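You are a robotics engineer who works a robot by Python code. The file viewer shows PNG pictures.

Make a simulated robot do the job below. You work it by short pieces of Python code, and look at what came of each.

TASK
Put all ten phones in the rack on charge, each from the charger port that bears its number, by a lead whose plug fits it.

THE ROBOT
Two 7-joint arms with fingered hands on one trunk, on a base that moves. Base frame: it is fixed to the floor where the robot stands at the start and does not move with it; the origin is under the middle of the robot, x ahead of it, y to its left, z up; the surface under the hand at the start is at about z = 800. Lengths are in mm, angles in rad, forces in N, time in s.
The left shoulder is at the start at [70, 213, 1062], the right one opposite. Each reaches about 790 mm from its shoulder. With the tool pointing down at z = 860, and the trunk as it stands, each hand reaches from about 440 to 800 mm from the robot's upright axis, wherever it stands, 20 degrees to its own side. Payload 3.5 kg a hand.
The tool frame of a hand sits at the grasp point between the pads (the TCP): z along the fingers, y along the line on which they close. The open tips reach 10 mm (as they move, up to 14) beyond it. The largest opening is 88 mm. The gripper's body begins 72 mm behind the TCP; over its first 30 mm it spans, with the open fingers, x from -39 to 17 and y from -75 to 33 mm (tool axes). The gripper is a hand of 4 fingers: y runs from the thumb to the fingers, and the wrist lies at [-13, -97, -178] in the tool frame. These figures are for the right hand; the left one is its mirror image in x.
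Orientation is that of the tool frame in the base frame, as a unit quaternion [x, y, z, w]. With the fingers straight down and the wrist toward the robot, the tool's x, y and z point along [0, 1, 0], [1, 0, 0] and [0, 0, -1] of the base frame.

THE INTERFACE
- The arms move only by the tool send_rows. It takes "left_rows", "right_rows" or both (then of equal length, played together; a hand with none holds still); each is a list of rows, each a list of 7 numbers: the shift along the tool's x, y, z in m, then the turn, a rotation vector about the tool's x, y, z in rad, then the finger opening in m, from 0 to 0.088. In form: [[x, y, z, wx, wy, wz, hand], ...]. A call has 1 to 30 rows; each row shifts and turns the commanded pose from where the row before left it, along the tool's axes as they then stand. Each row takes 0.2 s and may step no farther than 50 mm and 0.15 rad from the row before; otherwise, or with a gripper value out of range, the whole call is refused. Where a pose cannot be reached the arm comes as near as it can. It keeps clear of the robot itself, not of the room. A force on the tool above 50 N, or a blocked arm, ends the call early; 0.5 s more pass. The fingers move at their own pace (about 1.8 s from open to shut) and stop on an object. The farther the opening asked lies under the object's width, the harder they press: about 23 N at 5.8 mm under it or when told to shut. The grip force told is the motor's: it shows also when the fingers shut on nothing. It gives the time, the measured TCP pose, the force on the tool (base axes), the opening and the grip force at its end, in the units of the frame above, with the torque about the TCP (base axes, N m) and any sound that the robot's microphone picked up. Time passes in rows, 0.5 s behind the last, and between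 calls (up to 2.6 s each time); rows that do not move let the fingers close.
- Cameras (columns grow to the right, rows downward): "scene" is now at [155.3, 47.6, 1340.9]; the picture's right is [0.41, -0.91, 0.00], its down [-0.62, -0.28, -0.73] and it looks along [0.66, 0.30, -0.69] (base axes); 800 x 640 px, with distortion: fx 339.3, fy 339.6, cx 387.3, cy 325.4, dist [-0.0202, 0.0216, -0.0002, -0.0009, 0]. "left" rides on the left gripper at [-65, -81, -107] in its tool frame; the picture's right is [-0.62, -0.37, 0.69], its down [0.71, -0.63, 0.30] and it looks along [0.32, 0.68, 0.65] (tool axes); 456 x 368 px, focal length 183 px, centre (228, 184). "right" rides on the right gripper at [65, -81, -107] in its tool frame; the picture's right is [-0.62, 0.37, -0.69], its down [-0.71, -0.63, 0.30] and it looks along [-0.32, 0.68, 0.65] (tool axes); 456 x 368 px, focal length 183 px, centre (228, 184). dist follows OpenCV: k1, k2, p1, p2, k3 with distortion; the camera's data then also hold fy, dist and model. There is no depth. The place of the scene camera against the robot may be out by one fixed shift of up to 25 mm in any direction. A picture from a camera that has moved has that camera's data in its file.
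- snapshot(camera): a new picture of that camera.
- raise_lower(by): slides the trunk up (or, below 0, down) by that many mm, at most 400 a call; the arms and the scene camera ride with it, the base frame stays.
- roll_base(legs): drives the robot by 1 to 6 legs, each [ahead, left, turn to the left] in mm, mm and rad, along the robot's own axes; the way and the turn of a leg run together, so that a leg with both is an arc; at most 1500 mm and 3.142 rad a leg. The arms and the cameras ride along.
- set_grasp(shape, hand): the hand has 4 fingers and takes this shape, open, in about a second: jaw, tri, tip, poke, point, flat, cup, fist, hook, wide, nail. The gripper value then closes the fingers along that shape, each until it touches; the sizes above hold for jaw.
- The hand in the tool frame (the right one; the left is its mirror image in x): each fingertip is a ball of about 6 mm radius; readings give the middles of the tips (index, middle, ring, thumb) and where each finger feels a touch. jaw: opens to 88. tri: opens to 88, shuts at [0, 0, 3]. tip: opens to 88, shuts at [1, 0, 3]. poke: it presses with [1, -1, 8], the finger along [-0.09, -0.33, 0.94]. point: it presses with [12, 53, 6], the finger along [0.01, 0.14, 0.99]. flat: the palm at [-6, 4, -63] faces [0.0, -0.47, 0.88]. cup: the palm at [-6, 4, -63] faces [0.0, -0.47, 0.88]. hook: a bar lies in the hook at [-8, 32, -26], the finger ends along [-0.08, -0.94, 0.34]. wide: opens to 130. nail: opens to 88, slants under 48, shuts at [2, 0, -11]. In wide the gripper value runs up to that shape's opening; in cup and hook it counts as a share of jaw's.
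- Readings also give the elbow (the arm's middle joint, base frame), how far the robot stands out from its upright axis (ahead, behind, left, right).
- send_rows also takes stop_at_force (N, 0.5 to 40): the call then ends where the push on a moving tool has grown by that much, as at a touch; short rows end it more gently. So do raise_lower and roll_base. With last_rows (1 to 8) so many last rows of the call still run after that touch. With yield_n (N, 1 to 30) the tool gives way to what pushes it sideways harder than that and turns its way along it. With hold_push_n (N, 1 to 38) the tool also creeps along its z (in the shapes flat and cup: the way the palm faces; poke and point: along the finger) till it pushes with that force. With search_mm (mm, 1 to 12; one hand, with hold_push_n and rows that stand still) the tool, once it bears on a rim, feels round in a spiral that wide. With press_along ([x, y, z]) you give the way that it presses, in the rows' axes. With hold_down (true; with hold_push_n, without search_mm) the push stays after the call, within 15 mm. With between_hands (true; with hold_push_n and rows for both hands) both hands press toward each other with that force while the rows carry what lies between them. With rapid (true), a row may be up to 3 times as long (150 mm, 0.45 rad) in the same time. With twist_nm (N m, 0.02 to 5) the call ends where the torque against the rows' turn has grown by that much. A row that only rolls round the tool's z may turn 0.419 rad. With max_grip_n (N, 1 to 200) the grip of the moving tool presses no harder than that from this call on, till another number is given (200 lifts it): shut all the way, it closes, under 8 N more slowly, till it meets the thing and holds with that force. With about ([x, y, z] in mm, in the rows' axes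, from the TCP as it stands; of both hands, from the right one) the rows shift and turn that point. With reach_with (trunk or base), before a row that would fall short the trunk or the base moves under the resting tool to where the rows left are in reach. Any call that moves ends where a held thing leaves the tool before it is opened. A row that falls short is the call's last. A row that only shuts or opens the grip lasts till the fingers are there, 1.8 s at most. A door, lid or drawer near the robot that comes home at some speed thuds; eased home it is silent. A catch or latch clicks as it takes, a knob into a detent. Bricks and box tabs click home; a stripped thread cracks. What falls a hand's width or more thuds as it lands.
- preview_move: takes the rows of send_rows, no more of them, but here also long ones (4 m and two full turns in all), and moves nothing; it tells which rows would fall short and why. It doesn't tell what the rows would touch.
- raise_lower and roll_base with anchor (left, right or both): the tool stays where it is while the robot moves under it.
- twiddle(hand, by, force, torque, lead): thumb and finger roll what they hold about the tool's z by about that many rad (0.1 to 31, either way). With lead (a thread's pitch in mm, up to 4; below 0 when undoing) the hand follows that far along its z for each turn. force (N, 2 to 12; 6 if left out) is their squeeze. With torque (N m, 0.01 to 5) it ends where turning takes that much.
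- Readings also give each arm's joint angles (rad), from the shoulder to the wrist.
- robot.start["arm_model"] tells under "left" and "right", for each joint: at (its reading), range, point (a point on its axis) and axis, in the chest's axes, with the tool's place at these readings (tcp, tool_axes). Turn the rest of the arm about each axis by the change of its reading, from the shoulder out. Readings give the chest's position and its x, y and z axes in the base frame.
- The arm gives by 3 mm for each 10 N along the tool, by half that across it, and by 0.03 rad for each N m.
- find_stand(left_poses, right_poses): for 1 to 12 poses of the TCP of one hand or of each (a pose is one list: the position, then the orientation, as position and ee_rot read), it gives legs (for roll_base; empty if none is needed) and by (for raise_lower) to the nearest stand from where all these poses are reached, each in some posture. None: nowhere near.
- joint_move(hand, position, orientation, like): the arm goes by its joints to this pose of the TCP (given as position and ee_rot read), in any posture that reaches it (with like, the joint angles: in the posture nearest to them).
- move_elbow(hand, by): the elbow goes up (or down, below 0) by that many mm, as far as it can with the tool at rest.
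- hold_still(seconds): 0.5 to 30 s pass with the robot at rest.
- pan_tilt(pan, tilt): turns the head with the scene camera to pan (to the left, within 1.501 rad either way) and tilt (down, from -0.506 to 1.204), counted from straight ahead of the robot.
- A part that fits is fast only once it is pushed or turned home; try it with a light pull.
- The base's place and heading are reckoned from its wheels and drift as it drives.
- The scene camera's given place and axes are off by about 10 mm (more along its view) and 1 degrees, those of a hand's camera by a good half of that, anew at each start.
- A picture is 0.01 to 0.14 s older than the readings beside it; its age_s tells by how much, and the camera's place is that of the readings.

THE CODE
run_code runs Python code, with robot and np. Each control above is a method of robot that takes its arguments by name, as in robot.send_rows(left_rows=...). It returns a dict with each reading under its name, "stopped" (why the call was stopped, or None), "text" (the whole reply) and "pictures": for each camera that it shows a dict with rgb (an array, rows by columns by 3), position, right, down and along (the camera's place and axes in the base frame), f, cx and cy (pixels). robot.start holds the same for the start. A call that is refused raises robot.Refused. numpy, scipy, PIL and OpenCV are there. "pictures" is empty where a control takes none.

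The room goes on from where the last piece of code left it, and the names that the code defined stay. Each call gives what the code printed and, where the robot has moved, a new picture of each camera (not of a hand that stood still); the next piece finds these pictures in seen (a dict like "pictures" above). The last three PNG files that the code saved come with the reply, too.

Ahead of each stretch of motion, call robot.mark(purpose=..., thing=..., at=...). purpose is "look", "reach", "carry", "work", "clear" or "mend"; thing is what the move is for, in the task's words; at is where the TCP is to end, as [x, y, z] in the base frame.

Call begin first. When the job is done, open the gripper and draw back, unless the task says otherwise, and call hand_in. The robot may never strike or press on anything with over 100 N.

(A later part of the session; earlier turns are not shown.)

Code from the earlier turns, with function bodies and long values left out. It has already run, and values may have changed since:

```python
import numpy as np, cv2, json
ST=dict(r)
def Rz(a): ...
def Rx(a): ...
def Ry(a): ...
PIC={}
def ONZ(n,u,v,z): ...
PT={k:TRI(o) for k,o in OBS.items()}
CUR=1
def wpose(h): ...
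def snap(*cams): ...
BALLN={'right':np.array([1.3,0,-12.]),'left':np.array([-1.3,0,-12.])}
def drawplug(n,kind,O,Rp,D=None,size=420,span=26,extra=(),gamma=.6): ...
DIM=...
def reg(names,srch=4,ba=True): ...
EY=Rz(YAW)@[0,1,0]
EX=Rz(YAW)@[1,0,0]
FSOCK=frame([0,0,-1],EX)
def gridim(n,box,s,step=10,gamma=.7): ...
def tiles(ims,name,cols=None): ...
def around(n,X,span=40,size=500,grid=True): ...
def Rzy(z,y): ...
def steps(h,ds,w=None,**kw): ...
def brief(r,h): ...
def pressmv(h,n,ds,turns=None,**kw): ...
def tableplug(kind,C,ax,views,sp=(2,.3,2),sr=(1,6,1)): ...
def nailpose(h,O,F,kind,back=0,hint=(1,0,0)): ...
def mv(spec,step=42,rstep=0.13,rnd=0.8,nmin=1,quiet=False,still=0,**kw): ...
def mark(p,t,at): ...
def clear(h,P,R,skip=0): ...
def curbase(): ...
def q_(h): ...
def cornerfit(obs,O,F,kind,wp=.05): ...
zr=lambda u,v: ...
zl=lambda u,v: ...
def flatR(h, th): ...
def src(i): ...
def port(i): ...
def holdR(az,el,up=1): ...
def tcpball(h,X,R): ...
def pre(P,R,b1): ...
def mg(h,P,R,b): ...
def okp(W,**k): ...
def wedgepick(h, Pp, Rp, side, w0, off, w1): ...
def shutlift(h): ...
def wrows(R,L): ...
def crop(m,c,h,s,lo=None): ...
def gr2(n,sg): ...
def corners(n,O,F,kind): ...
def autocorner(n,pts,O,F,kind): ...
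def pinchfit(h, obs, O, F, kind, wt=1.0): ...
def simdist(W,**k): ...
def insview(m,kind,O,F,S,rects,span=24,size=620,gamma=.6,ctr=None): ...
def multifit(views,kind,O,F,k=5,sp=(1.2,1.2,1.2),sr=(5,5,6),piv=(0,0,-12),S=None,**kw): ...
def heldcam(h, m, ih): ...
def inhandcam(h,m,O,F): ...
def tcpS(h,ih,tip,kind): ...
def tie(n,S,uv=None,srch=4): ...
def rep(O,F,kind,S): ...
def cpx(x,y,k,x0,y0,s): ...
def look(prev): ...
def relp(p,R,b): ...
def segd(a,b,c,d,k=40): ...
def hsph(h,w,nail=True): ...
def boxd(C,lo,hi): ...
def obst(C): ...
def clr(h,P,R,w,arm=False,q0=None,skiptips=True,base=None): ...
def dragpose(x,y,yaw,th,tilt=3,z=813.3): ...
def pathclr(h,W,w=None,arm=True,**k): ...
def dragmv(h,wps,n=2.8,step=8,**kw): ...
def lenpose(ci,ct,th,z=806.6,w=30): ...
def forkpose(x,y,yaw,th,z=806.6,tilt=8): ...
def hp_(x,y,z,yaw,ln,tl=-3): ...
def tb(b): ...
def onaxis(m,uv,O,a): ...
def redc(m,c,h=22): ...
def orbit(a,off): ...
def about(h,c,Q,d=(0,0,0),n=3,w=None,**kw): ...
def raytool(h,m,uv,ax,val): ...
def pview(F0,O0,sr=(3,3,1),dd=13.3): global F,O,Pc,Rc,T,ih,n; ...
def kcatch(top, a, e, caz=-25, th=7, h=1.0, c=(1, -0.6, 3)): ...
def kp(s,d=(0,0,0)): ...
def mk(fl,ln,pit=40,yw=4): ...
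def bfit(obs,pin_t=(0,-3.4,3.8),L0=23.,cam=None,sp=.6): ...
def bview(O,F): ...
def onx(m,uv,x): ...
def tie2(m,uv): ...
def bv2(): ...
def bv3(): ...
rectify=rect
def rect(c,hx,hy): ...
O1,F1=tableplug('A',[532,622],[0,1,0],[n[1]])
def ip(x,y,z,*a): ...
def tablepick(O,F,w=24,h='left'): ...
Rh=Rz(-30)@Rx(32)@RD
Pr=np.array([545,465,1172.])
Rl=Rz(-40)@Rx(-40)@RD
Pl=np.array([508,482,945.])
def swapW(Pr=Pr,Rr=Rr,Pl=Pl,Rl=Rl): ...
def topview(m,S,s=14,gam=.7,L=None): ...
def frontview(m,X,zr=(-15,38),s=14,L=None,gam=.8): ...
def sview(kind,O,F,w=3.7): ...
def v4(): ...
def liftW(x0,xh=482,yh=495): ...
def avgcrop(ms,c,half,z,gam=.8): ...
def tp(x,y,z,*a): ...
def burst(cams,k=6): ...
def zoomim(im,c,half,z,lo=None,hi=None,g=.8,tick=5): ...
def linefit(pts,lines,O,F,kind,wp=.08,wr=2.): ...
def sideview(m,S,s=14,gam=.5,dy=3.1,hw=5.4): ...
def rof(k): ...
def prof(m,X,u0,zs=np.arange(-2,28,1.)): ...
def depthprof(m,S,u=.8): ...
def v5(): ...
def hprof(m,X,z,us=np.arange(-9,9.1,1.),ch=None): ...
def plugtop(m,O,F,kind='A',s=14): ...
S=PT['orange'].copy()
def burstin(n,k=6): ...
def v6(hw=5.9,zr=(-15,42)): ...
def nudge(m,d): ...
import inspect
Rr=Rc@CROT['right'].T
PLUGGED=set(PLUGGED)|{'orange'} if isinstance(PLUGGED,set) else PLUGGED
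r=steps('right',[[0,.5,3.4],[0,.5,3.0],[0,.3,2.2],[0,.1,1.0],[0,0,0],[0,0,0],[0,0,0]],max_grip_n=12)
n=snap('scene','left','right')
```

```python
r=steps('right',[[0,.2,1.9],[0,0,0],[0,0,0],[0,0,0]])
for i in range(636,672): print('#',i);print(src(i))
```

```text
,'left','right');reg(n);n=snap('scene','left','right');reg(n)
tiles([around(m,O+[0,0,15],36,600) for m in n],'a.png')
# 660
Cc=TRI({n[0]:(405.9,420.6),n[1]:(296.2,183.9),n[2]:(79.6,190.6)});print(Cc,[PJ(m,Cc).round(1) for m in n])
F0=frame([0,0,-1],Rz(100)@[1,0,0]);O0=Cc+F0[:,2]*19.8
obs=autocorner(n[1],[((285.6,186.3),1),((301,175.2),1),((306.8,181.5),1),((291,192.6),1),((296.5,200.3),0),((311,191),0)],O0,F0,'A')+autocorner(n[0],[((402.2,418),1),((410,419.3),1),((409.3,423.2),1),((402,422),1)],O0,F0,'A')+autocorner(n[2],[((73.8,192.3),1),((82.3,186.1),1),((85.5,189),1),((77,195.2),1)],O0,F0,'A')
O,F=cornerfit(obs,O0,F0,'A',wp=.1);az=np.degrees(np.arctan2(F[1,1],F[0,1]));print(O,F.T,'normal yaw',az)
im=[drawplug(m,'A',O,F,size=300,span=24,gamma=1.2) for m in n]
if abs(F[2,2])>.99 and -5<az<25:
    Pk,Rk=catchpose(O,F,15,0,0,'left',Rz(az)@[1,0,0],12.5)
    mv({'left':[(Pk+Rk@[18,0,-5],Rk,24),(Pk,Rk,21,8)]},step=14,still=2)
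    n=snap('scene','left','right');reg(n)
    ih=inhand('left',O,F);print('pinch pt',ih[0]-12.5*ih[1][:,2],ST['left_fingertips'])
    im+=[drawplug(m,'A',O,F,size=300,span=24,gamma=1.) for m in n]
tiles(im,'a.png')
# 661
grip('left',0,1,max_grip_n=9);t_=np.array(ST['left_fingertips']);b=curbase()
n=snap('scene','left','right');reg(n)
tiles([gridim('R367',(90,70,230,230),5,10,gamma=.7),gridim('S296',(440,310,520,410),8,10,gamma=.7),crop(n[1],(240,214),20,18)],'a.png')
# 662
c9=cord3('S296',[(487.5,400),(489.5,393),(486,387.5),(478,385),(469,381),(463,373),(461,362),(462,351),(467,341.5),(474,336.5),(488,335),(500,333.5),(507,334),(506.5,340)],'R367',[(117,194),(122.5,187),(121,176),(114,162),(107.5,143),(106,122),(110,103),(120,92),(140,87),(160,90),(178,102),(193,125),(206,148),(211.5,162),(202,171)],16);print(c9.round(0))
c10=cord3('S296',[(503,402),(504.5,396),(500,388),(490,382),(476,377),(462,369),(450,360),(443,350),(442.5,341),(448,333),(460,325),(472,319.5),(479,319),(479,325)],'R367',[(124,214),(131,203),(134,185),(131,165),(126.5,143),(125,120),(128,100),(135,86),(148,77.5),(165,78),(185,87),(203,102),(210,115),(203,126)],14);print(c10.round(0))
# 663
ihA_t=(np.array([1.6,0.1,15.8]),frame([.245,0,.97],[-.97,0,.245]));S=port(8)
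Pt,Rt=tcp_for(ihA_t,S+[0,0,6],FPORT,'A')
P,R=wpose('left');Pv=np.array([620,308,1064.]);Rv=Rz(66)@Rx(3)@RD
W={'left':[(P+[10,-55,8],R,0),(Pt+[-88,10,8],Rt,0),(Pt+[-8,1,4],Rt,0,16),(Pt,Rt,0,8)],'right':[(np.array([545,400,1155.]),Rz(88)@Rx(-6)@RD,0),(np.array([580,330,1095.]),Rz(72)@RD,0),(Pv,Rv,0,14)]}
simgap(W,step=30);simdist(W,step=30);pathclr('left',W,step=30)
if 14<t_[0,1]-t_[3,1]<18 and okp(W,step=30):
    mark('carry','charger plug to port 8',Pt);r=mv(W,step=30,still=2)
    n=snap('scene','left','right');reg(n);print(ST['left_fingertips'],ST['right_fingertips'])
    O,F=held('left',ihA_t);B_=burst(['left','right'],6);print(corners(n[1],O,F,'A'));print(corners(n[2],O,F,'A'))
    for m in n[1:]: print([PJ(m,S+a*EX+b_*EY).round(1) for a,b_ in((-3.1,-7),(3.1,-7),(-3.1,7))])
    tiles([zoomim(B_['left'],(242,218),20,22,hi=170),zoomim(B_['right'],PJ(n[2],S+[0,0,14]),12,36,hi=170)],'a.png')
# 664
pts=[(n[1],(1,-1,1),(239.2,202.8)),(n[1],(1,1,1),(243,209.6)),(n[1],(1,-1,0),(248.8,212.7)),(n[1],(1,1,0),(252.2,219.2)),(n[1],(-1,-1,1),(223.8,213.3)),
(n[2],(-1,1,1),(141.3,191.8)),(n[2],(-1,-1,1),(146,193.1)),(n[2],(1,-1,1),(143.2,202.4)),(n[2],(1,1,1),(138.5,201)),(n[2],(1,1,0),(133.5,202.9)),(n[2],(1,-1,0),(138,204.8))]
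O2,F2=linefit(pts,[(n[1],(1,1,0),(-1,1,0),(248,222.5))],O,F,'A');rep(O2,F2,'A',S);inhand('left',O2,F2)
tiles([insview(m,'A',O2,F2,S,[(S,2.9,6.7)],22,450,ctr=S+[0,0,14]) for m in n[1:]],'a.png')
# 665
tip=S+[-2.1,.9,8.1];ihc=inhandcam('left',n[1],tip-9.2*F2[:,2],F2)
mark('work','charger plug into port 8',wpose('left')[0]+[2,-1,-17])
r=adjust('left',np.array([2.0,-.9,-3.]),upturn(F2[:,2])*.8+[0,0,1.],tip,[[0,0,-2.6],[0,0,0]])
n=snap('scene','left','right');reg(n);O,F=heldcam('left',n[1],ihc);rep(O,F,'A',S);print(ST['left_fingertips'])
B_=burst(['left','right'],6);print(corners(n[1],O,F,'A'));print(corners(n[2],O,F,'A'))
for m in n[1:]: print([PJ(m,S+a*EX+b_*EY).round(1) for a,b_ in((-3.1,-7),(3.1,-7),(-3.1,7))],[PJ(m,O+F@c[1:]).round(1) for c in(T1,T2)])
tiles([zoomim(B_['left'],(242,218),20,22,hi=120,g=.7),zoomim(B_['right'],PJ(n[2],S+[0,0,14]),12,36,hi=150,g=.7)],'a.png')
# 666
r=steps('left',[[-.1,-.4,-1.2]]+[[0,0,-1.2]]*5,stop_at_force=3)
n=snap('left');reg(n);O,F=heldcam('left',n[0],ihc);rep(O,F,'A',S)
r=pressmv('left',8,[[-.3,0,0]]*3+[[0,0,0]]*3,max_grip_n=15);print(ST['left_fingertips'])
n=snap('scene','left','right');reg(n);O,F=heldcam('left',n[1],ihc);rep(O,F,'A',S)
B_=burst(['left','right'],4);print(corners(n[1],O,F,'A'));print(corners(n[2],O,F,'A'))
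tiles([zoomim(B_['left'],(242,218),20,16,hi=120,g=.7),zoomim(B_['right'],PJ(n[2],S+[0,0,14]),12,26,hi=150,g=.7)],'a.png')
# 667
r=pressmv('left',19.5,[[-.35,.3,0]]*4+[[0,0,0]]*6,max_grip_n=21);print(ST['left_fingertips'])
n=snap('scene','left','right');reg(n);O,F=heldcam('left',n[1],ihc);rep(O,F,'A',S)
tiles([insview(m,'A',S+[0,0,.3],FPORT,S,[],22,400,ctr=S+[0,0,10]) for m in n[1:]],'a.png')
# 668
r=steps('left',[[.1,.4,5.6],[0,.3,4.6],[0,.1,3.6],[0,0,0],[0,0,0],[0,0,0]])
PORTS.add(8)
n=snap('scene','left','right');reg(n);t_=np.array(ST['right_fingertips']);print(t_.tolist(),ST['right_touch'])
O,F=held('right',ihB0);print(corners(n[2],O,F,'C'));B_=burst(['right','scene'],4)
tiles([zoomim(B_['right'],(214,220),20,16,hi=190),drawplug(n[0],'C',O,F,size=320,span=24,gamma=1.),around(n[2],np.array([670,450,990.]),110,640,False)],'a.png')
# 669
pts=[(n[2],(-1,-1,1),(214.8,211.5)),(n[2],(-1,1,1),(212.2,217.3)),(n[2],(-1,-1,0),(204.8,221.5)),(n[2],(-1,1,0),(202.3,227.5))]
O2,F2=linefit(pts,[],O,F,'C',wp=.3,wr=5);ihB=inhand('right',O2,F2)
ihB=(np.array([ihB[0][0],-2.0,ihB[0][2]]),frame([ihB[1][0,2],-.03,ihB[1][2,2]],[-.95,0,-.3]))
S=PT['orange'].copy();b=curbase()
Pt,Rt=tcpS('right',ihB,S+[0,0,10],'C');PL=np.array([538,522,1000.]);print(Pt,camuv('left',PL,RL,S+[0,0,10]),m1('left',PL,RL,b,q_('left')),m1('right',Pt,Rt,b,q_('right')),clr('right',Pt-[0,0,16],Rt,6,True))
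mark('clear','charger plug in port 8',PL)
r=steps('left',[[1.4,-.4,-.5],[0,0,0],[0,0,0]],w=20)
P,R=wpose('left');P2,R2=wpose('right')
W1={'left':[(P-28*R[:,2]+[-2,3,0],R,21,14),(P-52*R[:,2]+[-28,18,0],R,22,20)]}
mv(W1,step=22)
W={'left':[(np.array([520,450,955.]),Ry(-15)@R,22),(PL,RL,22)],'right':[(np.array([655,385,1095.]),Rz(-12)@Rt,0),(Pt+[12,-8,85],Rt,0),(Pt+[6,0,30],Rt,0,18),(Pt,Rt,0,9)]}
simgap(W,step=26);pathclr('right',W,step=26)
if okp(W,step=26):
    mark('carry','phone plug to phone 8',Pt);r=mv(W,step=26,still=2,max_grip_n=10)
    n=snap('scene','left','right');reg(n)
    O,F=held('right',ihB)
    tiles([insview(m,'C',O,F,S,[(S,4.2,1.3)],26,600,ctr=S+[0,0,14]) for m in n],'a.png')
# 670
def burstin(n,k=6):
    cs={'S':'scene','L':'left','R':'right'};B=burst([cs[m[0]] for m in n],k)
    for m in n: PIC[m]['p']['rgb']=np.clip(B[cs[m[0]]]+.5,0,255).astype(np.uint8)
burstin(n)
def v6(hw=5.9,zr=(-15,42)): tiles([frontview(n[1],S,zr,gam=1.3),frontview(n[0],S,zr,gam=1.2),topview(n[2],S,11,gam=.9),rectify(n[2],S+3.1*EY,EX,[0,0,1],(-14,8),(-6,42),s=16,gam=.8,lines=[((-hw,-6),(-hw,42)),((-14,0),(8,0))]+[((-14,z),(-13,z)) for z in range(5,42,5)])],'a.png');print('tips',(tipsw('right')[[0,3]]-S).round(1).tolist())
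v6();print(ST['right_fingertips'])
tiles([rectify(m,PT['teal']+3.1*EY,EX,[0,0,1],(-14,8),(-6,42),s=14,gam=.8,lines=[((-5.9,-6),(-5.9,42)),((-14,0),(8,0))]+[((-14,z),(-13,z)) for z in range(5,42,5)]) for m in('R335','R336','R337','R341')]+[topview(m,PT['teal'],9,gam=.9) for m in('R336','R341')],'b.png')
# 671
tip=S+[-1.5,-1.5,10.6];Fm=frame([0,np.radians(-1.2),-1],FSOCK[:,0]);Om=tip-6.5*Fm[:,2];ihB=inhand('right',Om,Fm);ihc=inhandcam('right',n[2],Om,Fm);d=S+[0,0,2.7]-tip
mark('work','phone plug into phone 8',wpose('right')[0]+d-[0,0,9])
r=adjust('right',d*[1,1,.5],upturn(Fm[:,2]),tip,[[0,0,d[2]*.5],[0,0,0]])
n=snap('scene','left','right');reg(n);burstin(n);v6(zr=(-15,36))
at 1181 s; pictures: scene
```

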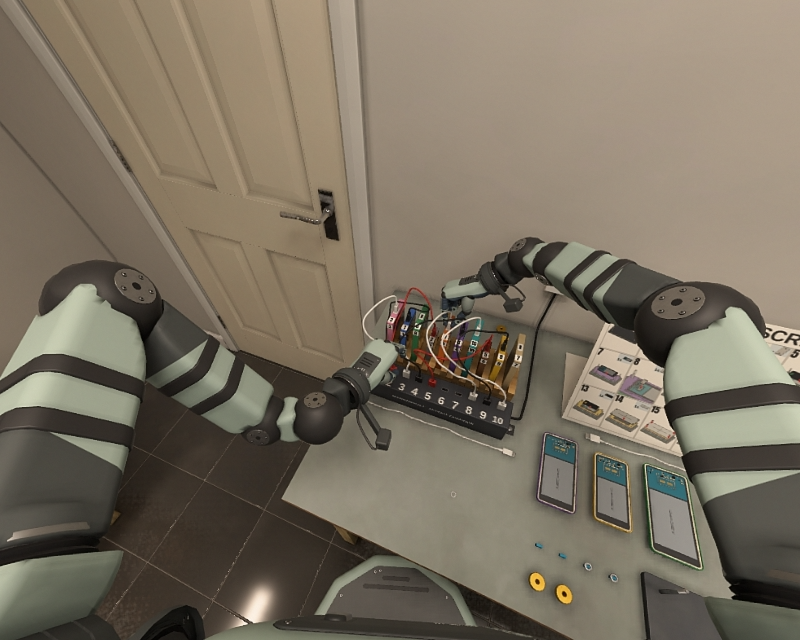

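```python
brief(r,'right')
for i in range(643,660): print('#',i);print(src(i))
```

```text
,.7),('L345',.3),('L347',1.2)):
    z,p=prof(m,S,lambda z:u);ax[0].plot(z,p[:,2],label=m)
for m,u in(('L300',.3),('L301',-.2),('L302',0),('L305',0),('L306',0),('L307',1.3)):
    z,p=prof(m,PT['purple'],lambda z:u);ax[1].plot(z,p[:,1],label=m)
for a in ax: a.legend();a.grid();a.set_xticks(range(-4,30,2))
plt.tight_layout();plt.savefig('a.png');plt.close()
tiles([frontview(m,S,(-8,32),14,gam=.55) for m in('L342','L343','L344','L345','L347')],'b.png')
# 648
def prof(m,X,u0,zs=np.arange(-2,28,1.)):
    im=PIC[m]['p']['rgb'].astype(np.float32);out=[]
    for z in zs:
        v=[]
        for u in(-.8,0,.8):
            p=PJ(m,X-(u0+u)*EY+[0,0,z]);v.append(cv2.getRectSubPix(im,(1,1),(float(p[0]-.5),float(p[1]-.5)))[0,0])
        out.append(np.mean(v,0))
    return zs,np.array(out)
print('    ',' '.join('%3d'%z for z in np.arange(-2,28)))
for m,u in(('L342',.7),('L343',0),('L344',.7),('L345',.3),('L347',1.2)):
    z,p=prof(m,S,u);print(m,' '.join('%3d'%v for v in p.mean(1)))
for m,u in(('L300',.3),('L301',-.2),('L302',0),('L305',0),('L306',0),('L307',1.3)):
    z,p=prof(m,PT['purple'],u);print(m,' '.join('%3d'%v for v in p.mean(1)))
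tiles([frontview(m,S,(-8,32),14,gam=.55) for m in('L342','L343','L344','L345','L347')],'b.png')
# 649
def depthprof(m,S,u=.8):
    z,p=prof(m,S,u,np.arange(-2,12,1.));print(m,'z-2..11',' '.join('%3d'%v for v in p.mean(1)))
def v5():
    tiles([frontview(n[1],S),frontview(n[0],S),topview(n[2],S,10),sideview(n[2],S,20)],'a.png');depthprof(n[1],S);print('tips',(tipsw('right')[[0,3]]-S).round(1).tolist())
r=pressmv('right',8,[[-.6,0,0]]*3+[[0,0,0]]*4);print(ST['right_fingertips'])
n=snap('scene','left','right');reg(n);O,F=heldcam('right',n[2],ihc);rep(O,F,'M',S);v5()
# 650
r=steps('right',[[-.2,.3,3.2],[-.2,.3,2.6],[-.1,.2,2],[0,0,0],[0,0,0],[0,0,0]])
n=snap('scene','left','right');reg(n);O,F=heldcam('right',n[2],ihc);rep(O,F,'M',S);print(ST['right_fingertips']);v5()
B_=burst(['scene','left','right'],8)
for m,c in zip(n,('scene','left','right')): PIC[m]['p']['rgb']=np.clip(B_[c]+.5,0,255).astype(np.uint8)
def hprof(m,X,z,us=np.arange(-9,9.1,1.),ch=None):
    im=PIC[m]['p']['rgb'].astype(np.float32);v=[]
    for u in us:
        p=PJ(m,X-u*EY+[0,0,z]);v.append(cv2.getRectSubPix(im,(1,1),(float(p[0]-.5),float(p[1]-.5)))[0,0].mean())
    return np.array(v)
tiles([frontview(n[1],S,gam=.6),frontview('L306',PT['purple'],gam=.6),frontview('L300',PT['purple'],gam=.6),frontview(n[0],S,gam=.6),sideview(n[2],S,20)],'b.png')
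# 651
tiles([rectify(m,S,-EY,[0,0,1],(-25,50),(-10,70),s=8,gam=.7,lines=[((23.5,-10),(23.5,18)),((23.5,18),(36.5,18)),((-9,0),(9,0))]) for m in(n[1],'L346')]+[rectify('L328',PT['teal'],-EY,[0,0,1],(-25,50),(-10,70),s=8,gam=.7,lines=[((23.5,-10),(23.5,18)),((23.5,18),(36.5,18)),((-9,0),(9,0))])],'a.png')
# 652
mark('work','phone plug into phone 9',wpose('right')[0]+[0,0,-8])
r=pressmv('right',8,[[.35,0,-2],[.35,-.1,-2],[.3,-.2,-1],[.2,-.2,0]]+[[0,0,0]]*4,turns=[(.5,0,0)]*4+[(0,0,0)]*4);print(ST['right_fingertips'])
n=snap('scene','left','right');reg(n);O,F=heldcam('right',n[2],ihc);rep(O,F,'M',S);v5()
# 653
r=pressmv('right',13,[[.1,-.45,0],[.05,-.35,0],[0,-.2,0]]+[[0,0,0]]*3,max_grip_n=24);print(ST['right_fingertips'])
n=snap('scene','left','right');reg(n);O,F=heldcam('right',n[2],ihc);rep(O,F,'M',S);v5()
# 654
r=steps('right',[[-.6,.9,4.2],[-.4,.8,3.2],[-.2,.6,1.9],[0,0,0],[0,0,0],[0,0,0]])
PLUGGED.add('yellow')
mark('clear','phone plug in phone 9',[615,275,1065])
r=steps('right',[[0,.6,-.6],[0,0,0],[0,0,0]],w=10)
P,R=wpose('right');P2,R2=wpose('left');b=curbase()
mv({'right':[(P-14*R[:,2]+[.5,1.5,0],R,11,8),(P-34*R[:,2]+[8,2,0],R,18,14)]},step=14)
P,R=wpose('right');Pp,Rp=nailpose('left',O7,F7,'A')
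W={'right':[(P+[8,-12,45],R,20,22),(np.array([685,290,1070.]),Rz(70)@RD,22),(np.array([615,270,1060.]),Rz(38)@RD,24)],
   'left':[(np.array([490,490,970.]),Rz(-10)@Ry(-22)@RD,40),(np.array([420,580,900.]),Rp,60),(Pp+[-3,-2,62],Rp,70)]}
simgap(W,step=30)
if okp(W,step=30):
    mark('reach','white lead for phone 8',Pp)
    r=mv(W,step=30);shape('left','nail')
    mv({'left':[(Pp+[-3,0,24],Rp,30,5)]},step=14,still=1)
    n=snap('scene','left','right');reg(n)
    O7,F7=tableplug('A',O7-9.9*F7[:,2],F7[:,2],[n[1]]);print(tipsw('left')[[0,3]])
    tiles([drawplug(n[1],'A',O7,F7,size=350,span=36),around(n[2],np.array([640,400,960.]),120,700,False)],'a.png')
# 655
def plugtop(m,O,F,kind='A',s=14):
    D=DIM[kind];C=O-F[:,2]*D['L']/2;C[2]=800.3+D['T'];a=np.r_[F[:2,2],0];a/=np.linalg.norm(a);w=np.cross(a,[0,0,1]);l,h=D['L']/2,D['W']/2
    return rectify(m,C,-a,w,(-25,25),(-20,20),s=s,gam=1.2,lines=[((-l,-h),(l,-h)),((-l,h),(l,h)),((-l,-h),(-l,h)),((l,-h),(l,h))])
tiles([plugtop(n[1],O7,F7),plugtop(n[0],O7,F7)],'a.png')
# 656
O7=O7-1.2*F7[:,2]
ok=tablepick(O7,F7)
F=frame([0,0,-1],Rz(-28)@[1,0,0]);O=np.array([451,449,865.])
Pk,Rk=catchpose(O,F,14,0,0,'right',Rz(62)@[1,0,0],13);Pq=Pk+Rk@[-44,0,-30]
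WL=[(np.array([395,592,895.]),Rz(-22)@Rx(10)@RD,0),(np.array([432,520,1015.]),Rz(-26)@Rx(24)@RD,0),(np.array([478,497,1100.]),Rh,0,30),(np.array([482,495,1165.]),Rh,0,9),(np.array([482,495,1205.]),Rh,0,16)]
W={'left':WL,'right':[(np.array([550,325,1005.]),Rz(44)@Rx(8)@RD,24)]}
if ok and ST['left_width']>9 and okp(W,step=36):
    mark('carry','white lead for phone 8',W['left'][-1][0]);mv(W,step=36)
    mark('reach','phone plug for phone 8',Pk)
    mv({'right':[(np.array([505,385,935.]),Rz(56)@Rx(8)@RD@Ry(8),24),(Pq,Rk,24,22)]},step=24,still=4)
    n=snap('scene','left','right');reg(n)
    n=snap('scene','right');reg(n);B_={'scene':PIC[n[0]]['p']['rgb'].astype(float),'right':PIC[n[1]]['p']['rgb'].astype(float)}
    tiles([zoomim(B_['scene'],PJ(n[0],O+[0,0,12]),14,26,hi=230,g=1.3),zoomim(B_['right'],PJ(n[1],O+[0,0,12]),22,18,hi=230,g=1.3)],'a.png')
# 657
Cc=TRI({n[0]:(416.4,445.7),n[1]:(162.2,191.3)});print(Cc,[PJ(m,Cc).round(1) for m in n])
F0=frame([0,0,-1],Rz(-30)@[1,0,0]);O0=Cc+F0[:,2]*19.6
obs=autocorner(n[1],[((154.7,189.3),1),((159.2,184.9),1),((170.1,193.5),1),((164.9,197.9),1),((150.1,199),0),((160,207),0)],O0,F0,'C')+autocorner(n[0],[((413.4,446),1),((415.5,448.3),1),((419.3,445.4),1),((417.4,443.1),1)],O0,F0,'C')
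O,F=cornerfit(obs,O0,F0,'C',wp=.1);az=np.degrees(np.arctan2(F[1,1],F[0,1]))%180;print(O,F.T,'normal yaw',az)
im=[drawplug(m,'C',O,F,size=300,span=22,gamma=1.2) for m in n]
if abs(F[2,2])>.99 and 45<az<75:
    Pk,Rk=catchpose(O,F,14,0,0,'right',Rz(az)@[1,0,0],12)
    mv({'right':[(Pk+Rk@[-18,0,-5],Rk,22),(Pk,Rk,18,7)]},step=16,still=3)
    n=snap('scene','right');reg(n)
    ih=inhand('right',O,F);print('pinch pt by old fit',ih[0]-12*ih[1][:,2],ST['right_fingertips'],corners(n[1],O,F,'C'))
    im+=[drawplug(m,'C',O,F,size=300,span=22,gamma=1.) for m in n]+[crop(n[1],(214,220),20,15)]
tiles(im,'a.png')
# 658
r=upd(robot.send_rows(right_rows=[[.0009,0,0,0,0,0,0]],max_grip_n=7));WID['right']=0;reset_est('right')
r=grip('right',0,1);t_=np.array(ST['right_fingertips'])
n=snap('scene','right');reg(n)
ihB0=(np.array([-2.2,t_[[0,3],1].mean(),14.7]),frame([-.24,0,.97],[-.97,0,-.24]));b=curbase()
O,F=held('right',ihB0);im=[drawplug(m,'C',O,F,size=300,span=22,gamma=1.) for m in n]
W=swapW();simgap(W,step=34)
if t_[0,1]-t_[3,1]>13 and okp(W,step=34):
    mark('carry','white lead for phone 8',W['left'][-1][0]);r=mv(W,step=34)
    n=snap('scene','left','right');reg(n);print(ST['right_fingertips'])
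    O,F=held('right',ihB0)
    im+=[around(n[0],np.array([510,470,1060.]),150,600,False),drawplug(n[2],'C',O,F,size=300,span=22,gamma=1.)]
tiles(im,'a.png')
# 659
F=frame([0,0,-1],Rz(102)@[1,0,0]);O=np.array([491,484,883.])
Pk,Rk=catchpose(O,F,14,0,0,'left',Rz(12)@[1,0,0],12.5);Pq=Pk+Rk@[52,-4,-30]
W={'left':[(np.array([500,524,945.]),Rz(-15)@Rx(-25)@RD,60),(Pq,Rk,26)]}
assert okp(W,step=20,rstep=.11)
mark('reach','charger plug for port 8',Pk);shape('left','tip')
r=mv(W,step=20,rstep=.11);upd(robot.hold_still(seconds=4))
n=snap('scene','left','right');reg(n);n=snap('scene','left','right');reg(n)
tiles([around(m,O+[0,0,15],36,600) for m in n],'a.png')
at 1181 s; pictures: none, as the robot has not moved
```

```python
brief(r,'right')
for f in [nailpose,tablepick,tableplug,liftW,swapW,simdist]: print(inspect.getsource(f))
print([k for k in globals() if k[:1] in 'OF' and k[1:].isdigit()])
n=snap('scene','left','right');reg(n)
tiles([around(n[0],np.array([533,610,803.]),60,600,False),around(n[0],np.array([539,280,803.]),60,600,False)],'a.png')
tiles([cv2.resize(PIC[n[1]]['p']['rgb'],None,fx=2,fy=2,interpolation=cv2.INTER_CUBIC)],'b.png')
```

```text
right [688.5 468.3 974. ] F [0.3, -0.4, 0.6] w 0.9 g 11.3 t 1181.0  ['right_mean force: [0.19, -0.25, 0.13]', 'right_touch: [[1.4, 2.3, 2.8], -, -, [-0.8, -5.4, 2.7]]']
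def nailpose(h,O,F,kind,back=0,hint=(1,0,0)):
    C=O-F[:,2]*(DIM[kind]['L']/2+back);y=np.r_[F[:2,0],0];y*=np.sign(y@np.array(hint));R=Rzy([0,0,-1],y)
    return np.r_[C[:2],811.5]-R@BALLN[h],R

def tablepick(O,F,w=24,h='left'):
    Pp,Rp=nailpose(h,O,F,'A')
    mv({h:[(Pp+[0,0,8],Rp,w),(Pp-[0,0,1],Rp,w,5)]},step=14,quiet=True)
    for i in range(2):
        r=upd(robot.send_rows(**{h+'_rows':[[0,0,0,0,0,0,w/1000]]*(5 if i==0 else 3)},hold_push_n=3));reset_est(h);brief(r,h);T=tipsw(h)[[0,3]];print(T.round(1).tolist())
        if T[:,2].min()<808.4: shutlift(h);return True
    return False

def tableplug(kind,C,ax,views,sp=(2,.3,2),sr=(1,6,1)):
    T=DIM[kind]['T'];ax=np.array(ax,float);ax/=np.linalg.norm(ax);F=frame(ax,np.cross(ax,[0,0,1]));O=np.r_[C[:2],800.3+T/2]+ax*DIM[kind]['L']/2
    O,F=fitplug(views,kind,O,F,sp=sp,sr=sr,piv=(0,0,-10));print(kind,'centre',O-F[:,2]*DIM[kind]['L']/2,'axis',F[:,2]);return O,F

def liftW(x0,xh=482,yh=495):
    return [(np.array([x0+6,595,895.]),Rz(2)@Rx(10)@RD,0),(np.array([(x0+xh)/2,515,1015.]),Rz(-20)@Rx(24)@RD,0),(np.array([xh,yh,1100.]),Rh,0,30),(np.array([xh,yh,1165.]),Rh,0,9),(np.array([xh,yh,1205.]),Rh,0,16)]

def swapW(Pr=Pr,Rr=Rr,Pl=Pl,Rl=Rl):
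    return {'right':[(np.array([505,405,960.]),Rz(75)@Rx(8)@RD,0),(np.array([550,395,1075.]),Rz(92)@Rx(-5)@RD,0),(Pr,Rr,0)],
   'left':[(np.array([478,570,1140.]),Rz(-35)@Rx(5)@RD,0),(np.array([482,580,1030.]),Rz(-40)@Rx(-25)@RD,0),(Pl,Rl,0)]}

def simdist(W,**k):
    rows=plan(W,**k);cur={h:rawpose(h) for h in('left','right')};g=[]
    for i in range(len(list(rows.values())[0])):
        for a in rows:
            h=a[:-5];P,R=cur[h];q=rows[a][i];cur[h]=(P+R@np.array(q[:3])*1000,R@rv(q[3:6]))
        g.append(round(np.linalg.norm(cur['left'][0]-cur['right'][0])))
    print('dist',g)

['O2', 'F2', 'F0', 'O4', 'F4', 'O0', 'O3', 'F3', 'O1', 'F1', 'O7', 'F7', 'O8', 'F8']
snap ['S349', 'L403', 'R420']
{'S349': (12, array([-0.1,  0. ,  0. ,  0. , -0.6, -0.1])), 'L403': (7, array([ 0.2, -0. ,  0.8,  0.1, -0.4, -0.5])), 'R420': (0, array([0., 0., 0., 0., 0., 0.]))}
at 1181 s; pictures: a.png, b.png
```

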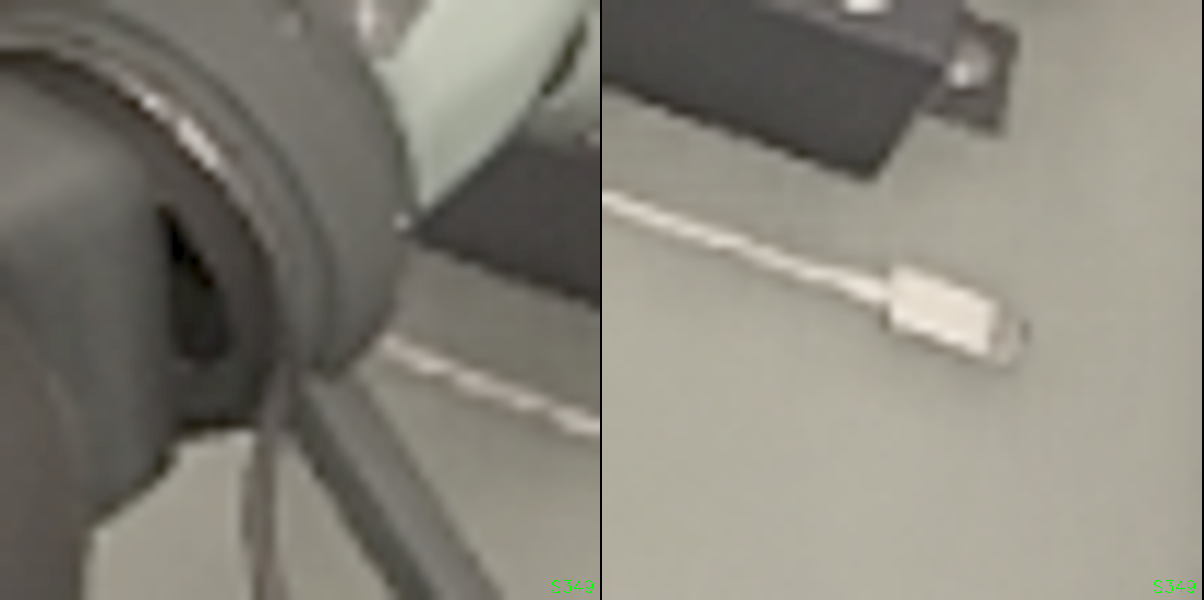

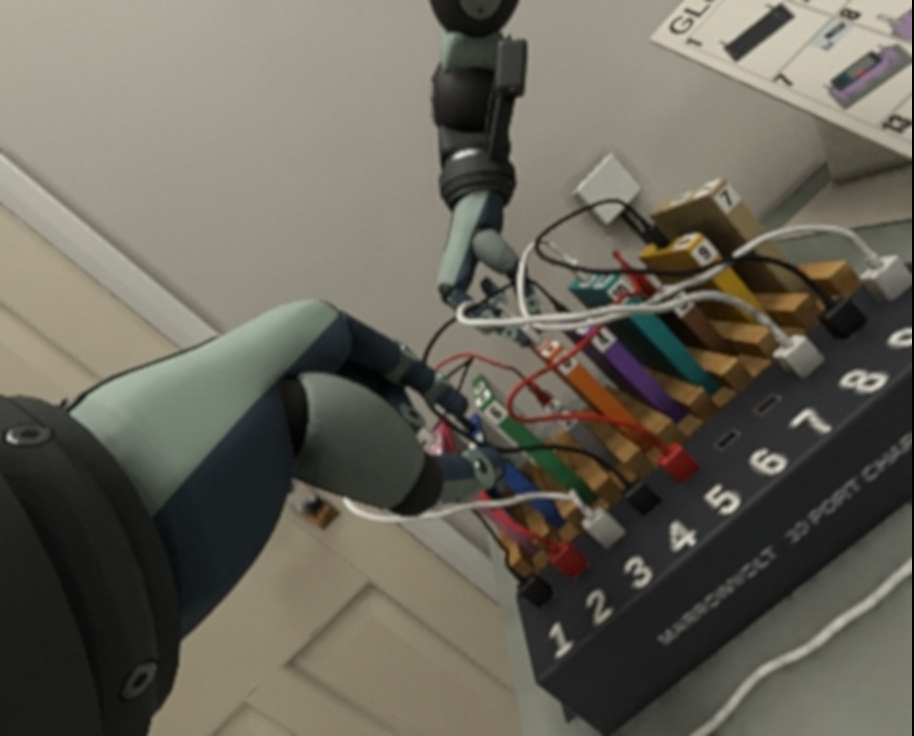

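```python
print(O1,F1.T)
Pp,Rp=nailpose('left',O1,F1,'A');b=curbase();print(Pp,Rp,clr('left',Pp,Rp,24,True),clr('left',Pp+[-3,0,24],Rp,30,True))
for a in(0,10,20,30): print(a,clr('left',Pp,Rz(a)@Rp,24,True))
ms=[m for m in PIC if m[0]=='S' and PIC[m].get('stand',CUR)==CUR][-80:];print(ms[:5],list(PIC[ms[0]].keys()))
tiles([drawplug(m,'A',O1,F1,size=300,span=40) for m in('S290','S291','S292','R406','R400')],'a.png')
```

```text
[533.22 633.55 803.92] [[ 1.  0. -0.]
 [-0.  0. -1.]
 [-0.  1.  0.]]
[533.23 624.95 799.5 ] [[-0.  1.  0.]
 [ 1.  0.  0.]
 [ 0.  0. -1.]] (-7, {'phones': (-7, 3)}, 0.86) (0, {'phones': (0, 2)}, 0.87)
0 (-7, {'phones': (-7, 3)}, 0.86)
10 (-1, {'phones': (-1, 3)}, 0.85)
20 (4, {'phones': (4, 3)}, 0.82)
30 (9, {'phones': (9, 3)}, 0.73)
['S270', 'S271', 'S272', 'S273', 'S274'] ['p', 'cam', 'stand', 'g', 'R', 't', 'K', 'D', 'e', 'st', 'hands']
at 1181 s; pictures: a.png
```

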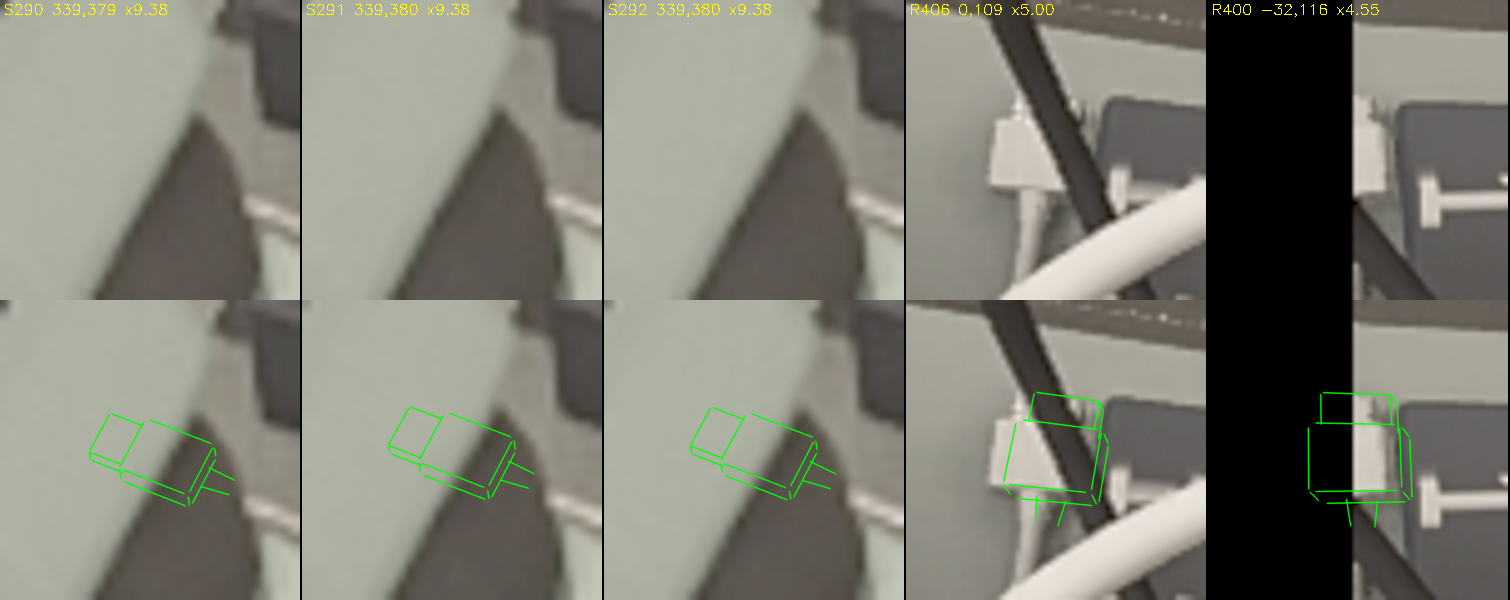

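```python
print(ONZ('R400',10,139,862),ONZ('R406',40,129,862),ONZ('R406',95,135,862),ONZ('R406',21,143,807.5),ONZ('R406',17,146,807.5),ONZ('R406',19,133,807.5))
print(BALLN,Rh,Pl,Rl,Pr,Rr,sep='\n')
for a in(0,8,12,16):
    R_=Rx(-a)@Rp;P_=np.r_[Pp[:2],811.5]+np.r_[(Rp@BALLN['left'])[:2],0]-R_@BALLN['left'];print(a,P_.round(1),clr('left',P_,R_,24,True),clr('left',P_+[-3,0,24],R_,30,True))
tiles([gridim('R406',(0,110,120,200),8,10,gamma=.8)],'a.png')
```

```text
[554.09 606.45 862.  ] [553.85 605.79 862.  ] [601.52 608.5  862.  ] [526.56 617.93 807.5 ] [523.82 613.15 807.5 ] [523.15 631.93 807.5 ]
{'right': array([  1.3,   0. , -12. ]), 'left': array([ -1.3,   0. , -12. ])}
[[ 0.42  0.87  0.26]
 [ 0.73 -0.5   0.46]
 [ 0.53  0.   -0.85]]
[508. 482. 945.]
[[ 0.49  0.77 -0.41]
 [ 0.59 -0.64 -0.49]
 [-0.64  0.   -0.77]]
[ 545.  465. 1172.]
[[-0.97 -0.02 -0.25]
 [-0.02  1.   -0.  ]
 [ 0.25  0.   -0.97]]
0 [533.2 624.9 799.5] (-7, {'phones': (-7, 3)}, 0.86) (0, {'phones': (0, 2)}, 0.87)
8 [533.2 623.3 799.4] (1, {'phones': (1, 3)}, 0.87) (3, {'phones': (3, 2)}, 0.89)
12 [533.2 622.4 799.5] (3, {'phones': (3, 1)}, 0.88) (3, {'phones': (3, 1)}, 0.91)
16 [533.2 621.6 799.6] (4, {'phones': (4, 1)}, 0.89) (4, {'phones': (4, 1)}, 0.92)
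at 1181 s; pictures: a.png
```

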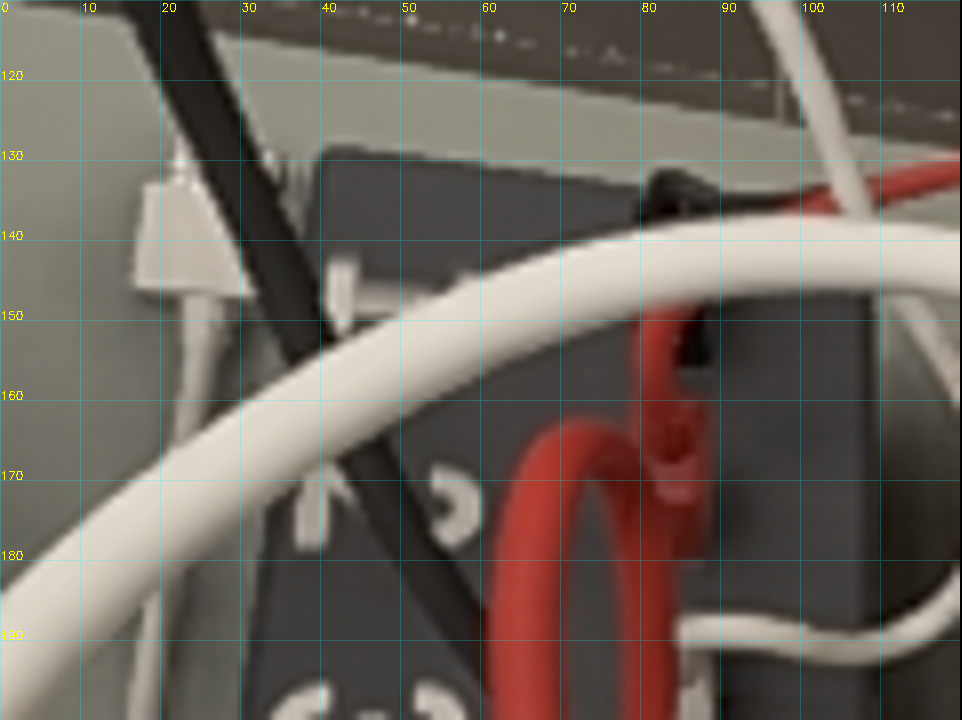

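```python
LEAN=8
def nailpose(h,O,F,kind,back=0,hint=(1,0,0)):
    C=O-F[:,2]*(DIM[kind]['L']/2+back);y=np.r_[F[:2,0],0];y*=np.sign(y@np.array(hint));R=Rzy([0,0,-1],y)@Ry(-LEAN)
    return np.r_[C[:2],811.5]-R@BALLN[h],R
r=steps('right',[[0,.2,1.6],[0,0,0],[0,0,0],[0,0,0]])
mark('clear','phone plug in phone 8',[615,275,1065])
r=steps('right',[[0,0,-.8],[0,0,0],[0,0,0]],w=11)
P,R=wpose('right');b=curbase()
mv({'right':[(P-14*R[:,2]+[1.5,0,0],R,12,8),(P-36*R[:,2]+[8,0,0],R,16,14)]},step=14)
n=snap('scene','left','right');reg(n)
tiles([around(n[0],np.array([680,467,990.]),70,600,False),around(n[2],np.array([680,467,990.]),70,600,False)],'a.png')
```

```text
right [688.3 468.9 975.5] F [0.0, 0.2, -0.5] w 0.9 g 11.9 t 1181.9  ['right_mean force: [0.23, -0.17, -0.41]', 'right_touch: [[1.7, 1.9, 3.4], -, -, [-0.5, -4.5, 2.8]]']
   moved [-0.35  0.46  1.17]
right [688.4 468.7 975.2] F [1.5, 0.1, -0.1] w 11.9 g 0.1 t 1183.8  ['right_mean force: [-0.27, -0.19, -0.03]']
   moved [ 0.1 -0.2 -0.3]
right [ 706.   466.2 1010.2] F [-1.1, -0.6, -0.1] w 14.2 g 0.0 t 1185.6  []
   err [ 1.5 -0.5  0.4] [ 0. -0. -0.] q [1.7, 0.2, 0.8, 0.7, 0.0, -1.1, -1.3]
snap ['S350', 'L404', 'R421']
{'S350': (12, array([-0.1,  0. ,  0.1, -0. , -0.6, -0. ])), 'L404': (7, array([ 0.3,  0. ,  0.6, -0. , -0.3, -0.5])), 'R421': (0, array([0., 0., 0., 0., 0., 0.]))}
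at 1186 s; pictures: scene, right, a.png
```

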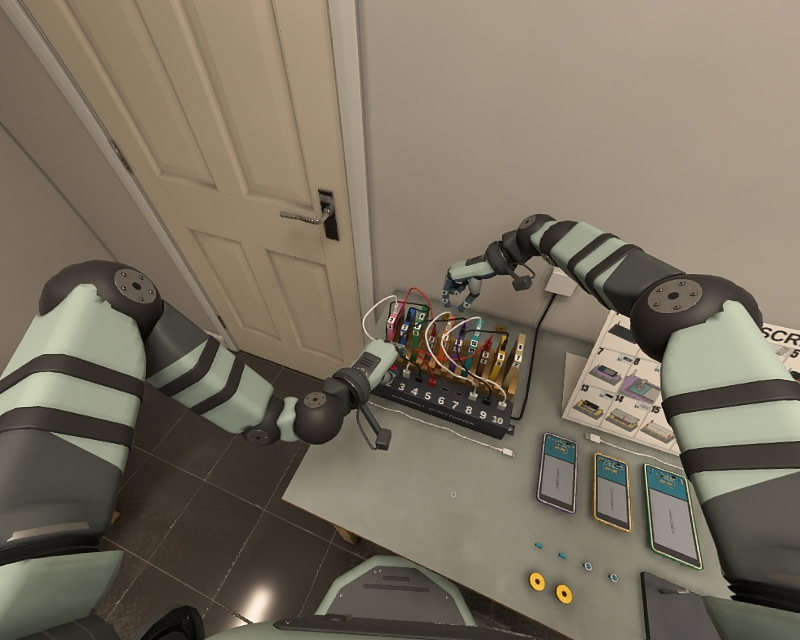

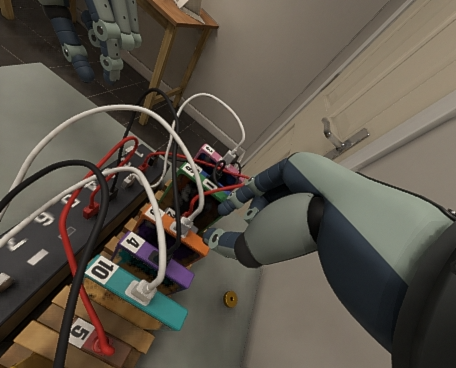

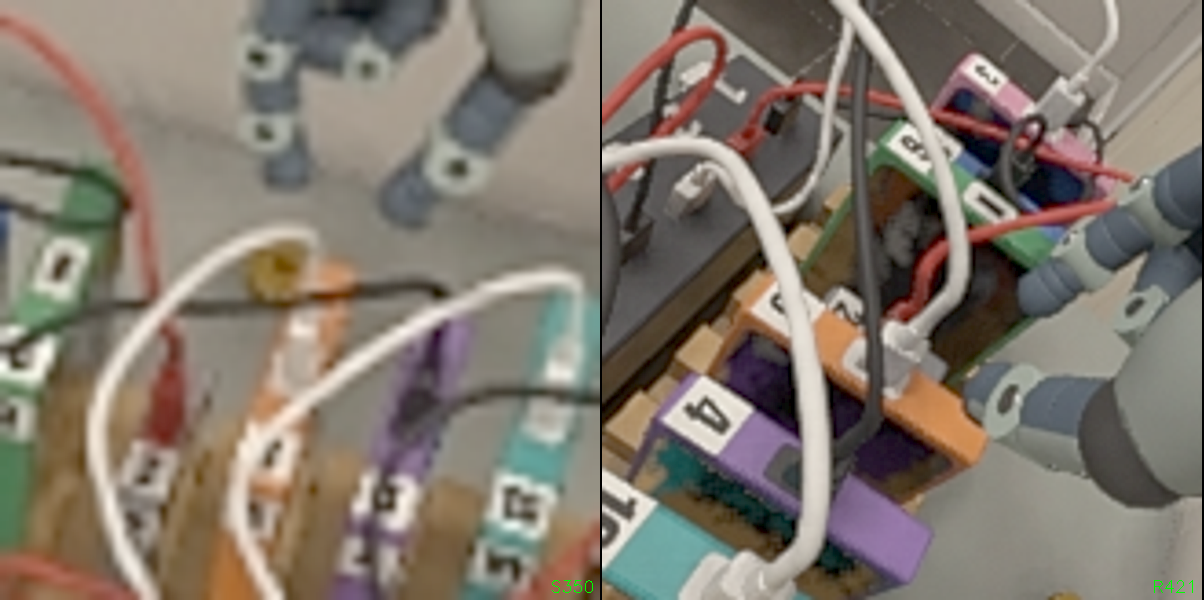

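```python
burstin(n,8)
tiles([frontview(m,S,(-10,36),gam=1.3) for m in('L397','L401','L402','L403','L404')],'a.png')
tiles([rectify(n[2],X+3.1*EY,EX,[0,0,1],(-14,12),(-10,36),s=16,gam=.9,lines=[((-5.9,-6),(-5.9,42)),((-14,0),(8,0))]+[((-14,z),(-13,z)) for z in range(5,42,5)]) for X in(S,PT['teal'])]+[drawplug(n[2],'C',S+[0,0,.2],FSOCK,size=380,span=22,gamma=1.),drawplug(n[2],'C',PT['teal']+[0,0,.2],FSOCK,size=380,span=22,gamma=1.)],'b.png')
```

```text
at 1186 s; pictures: a.png, b.png
```

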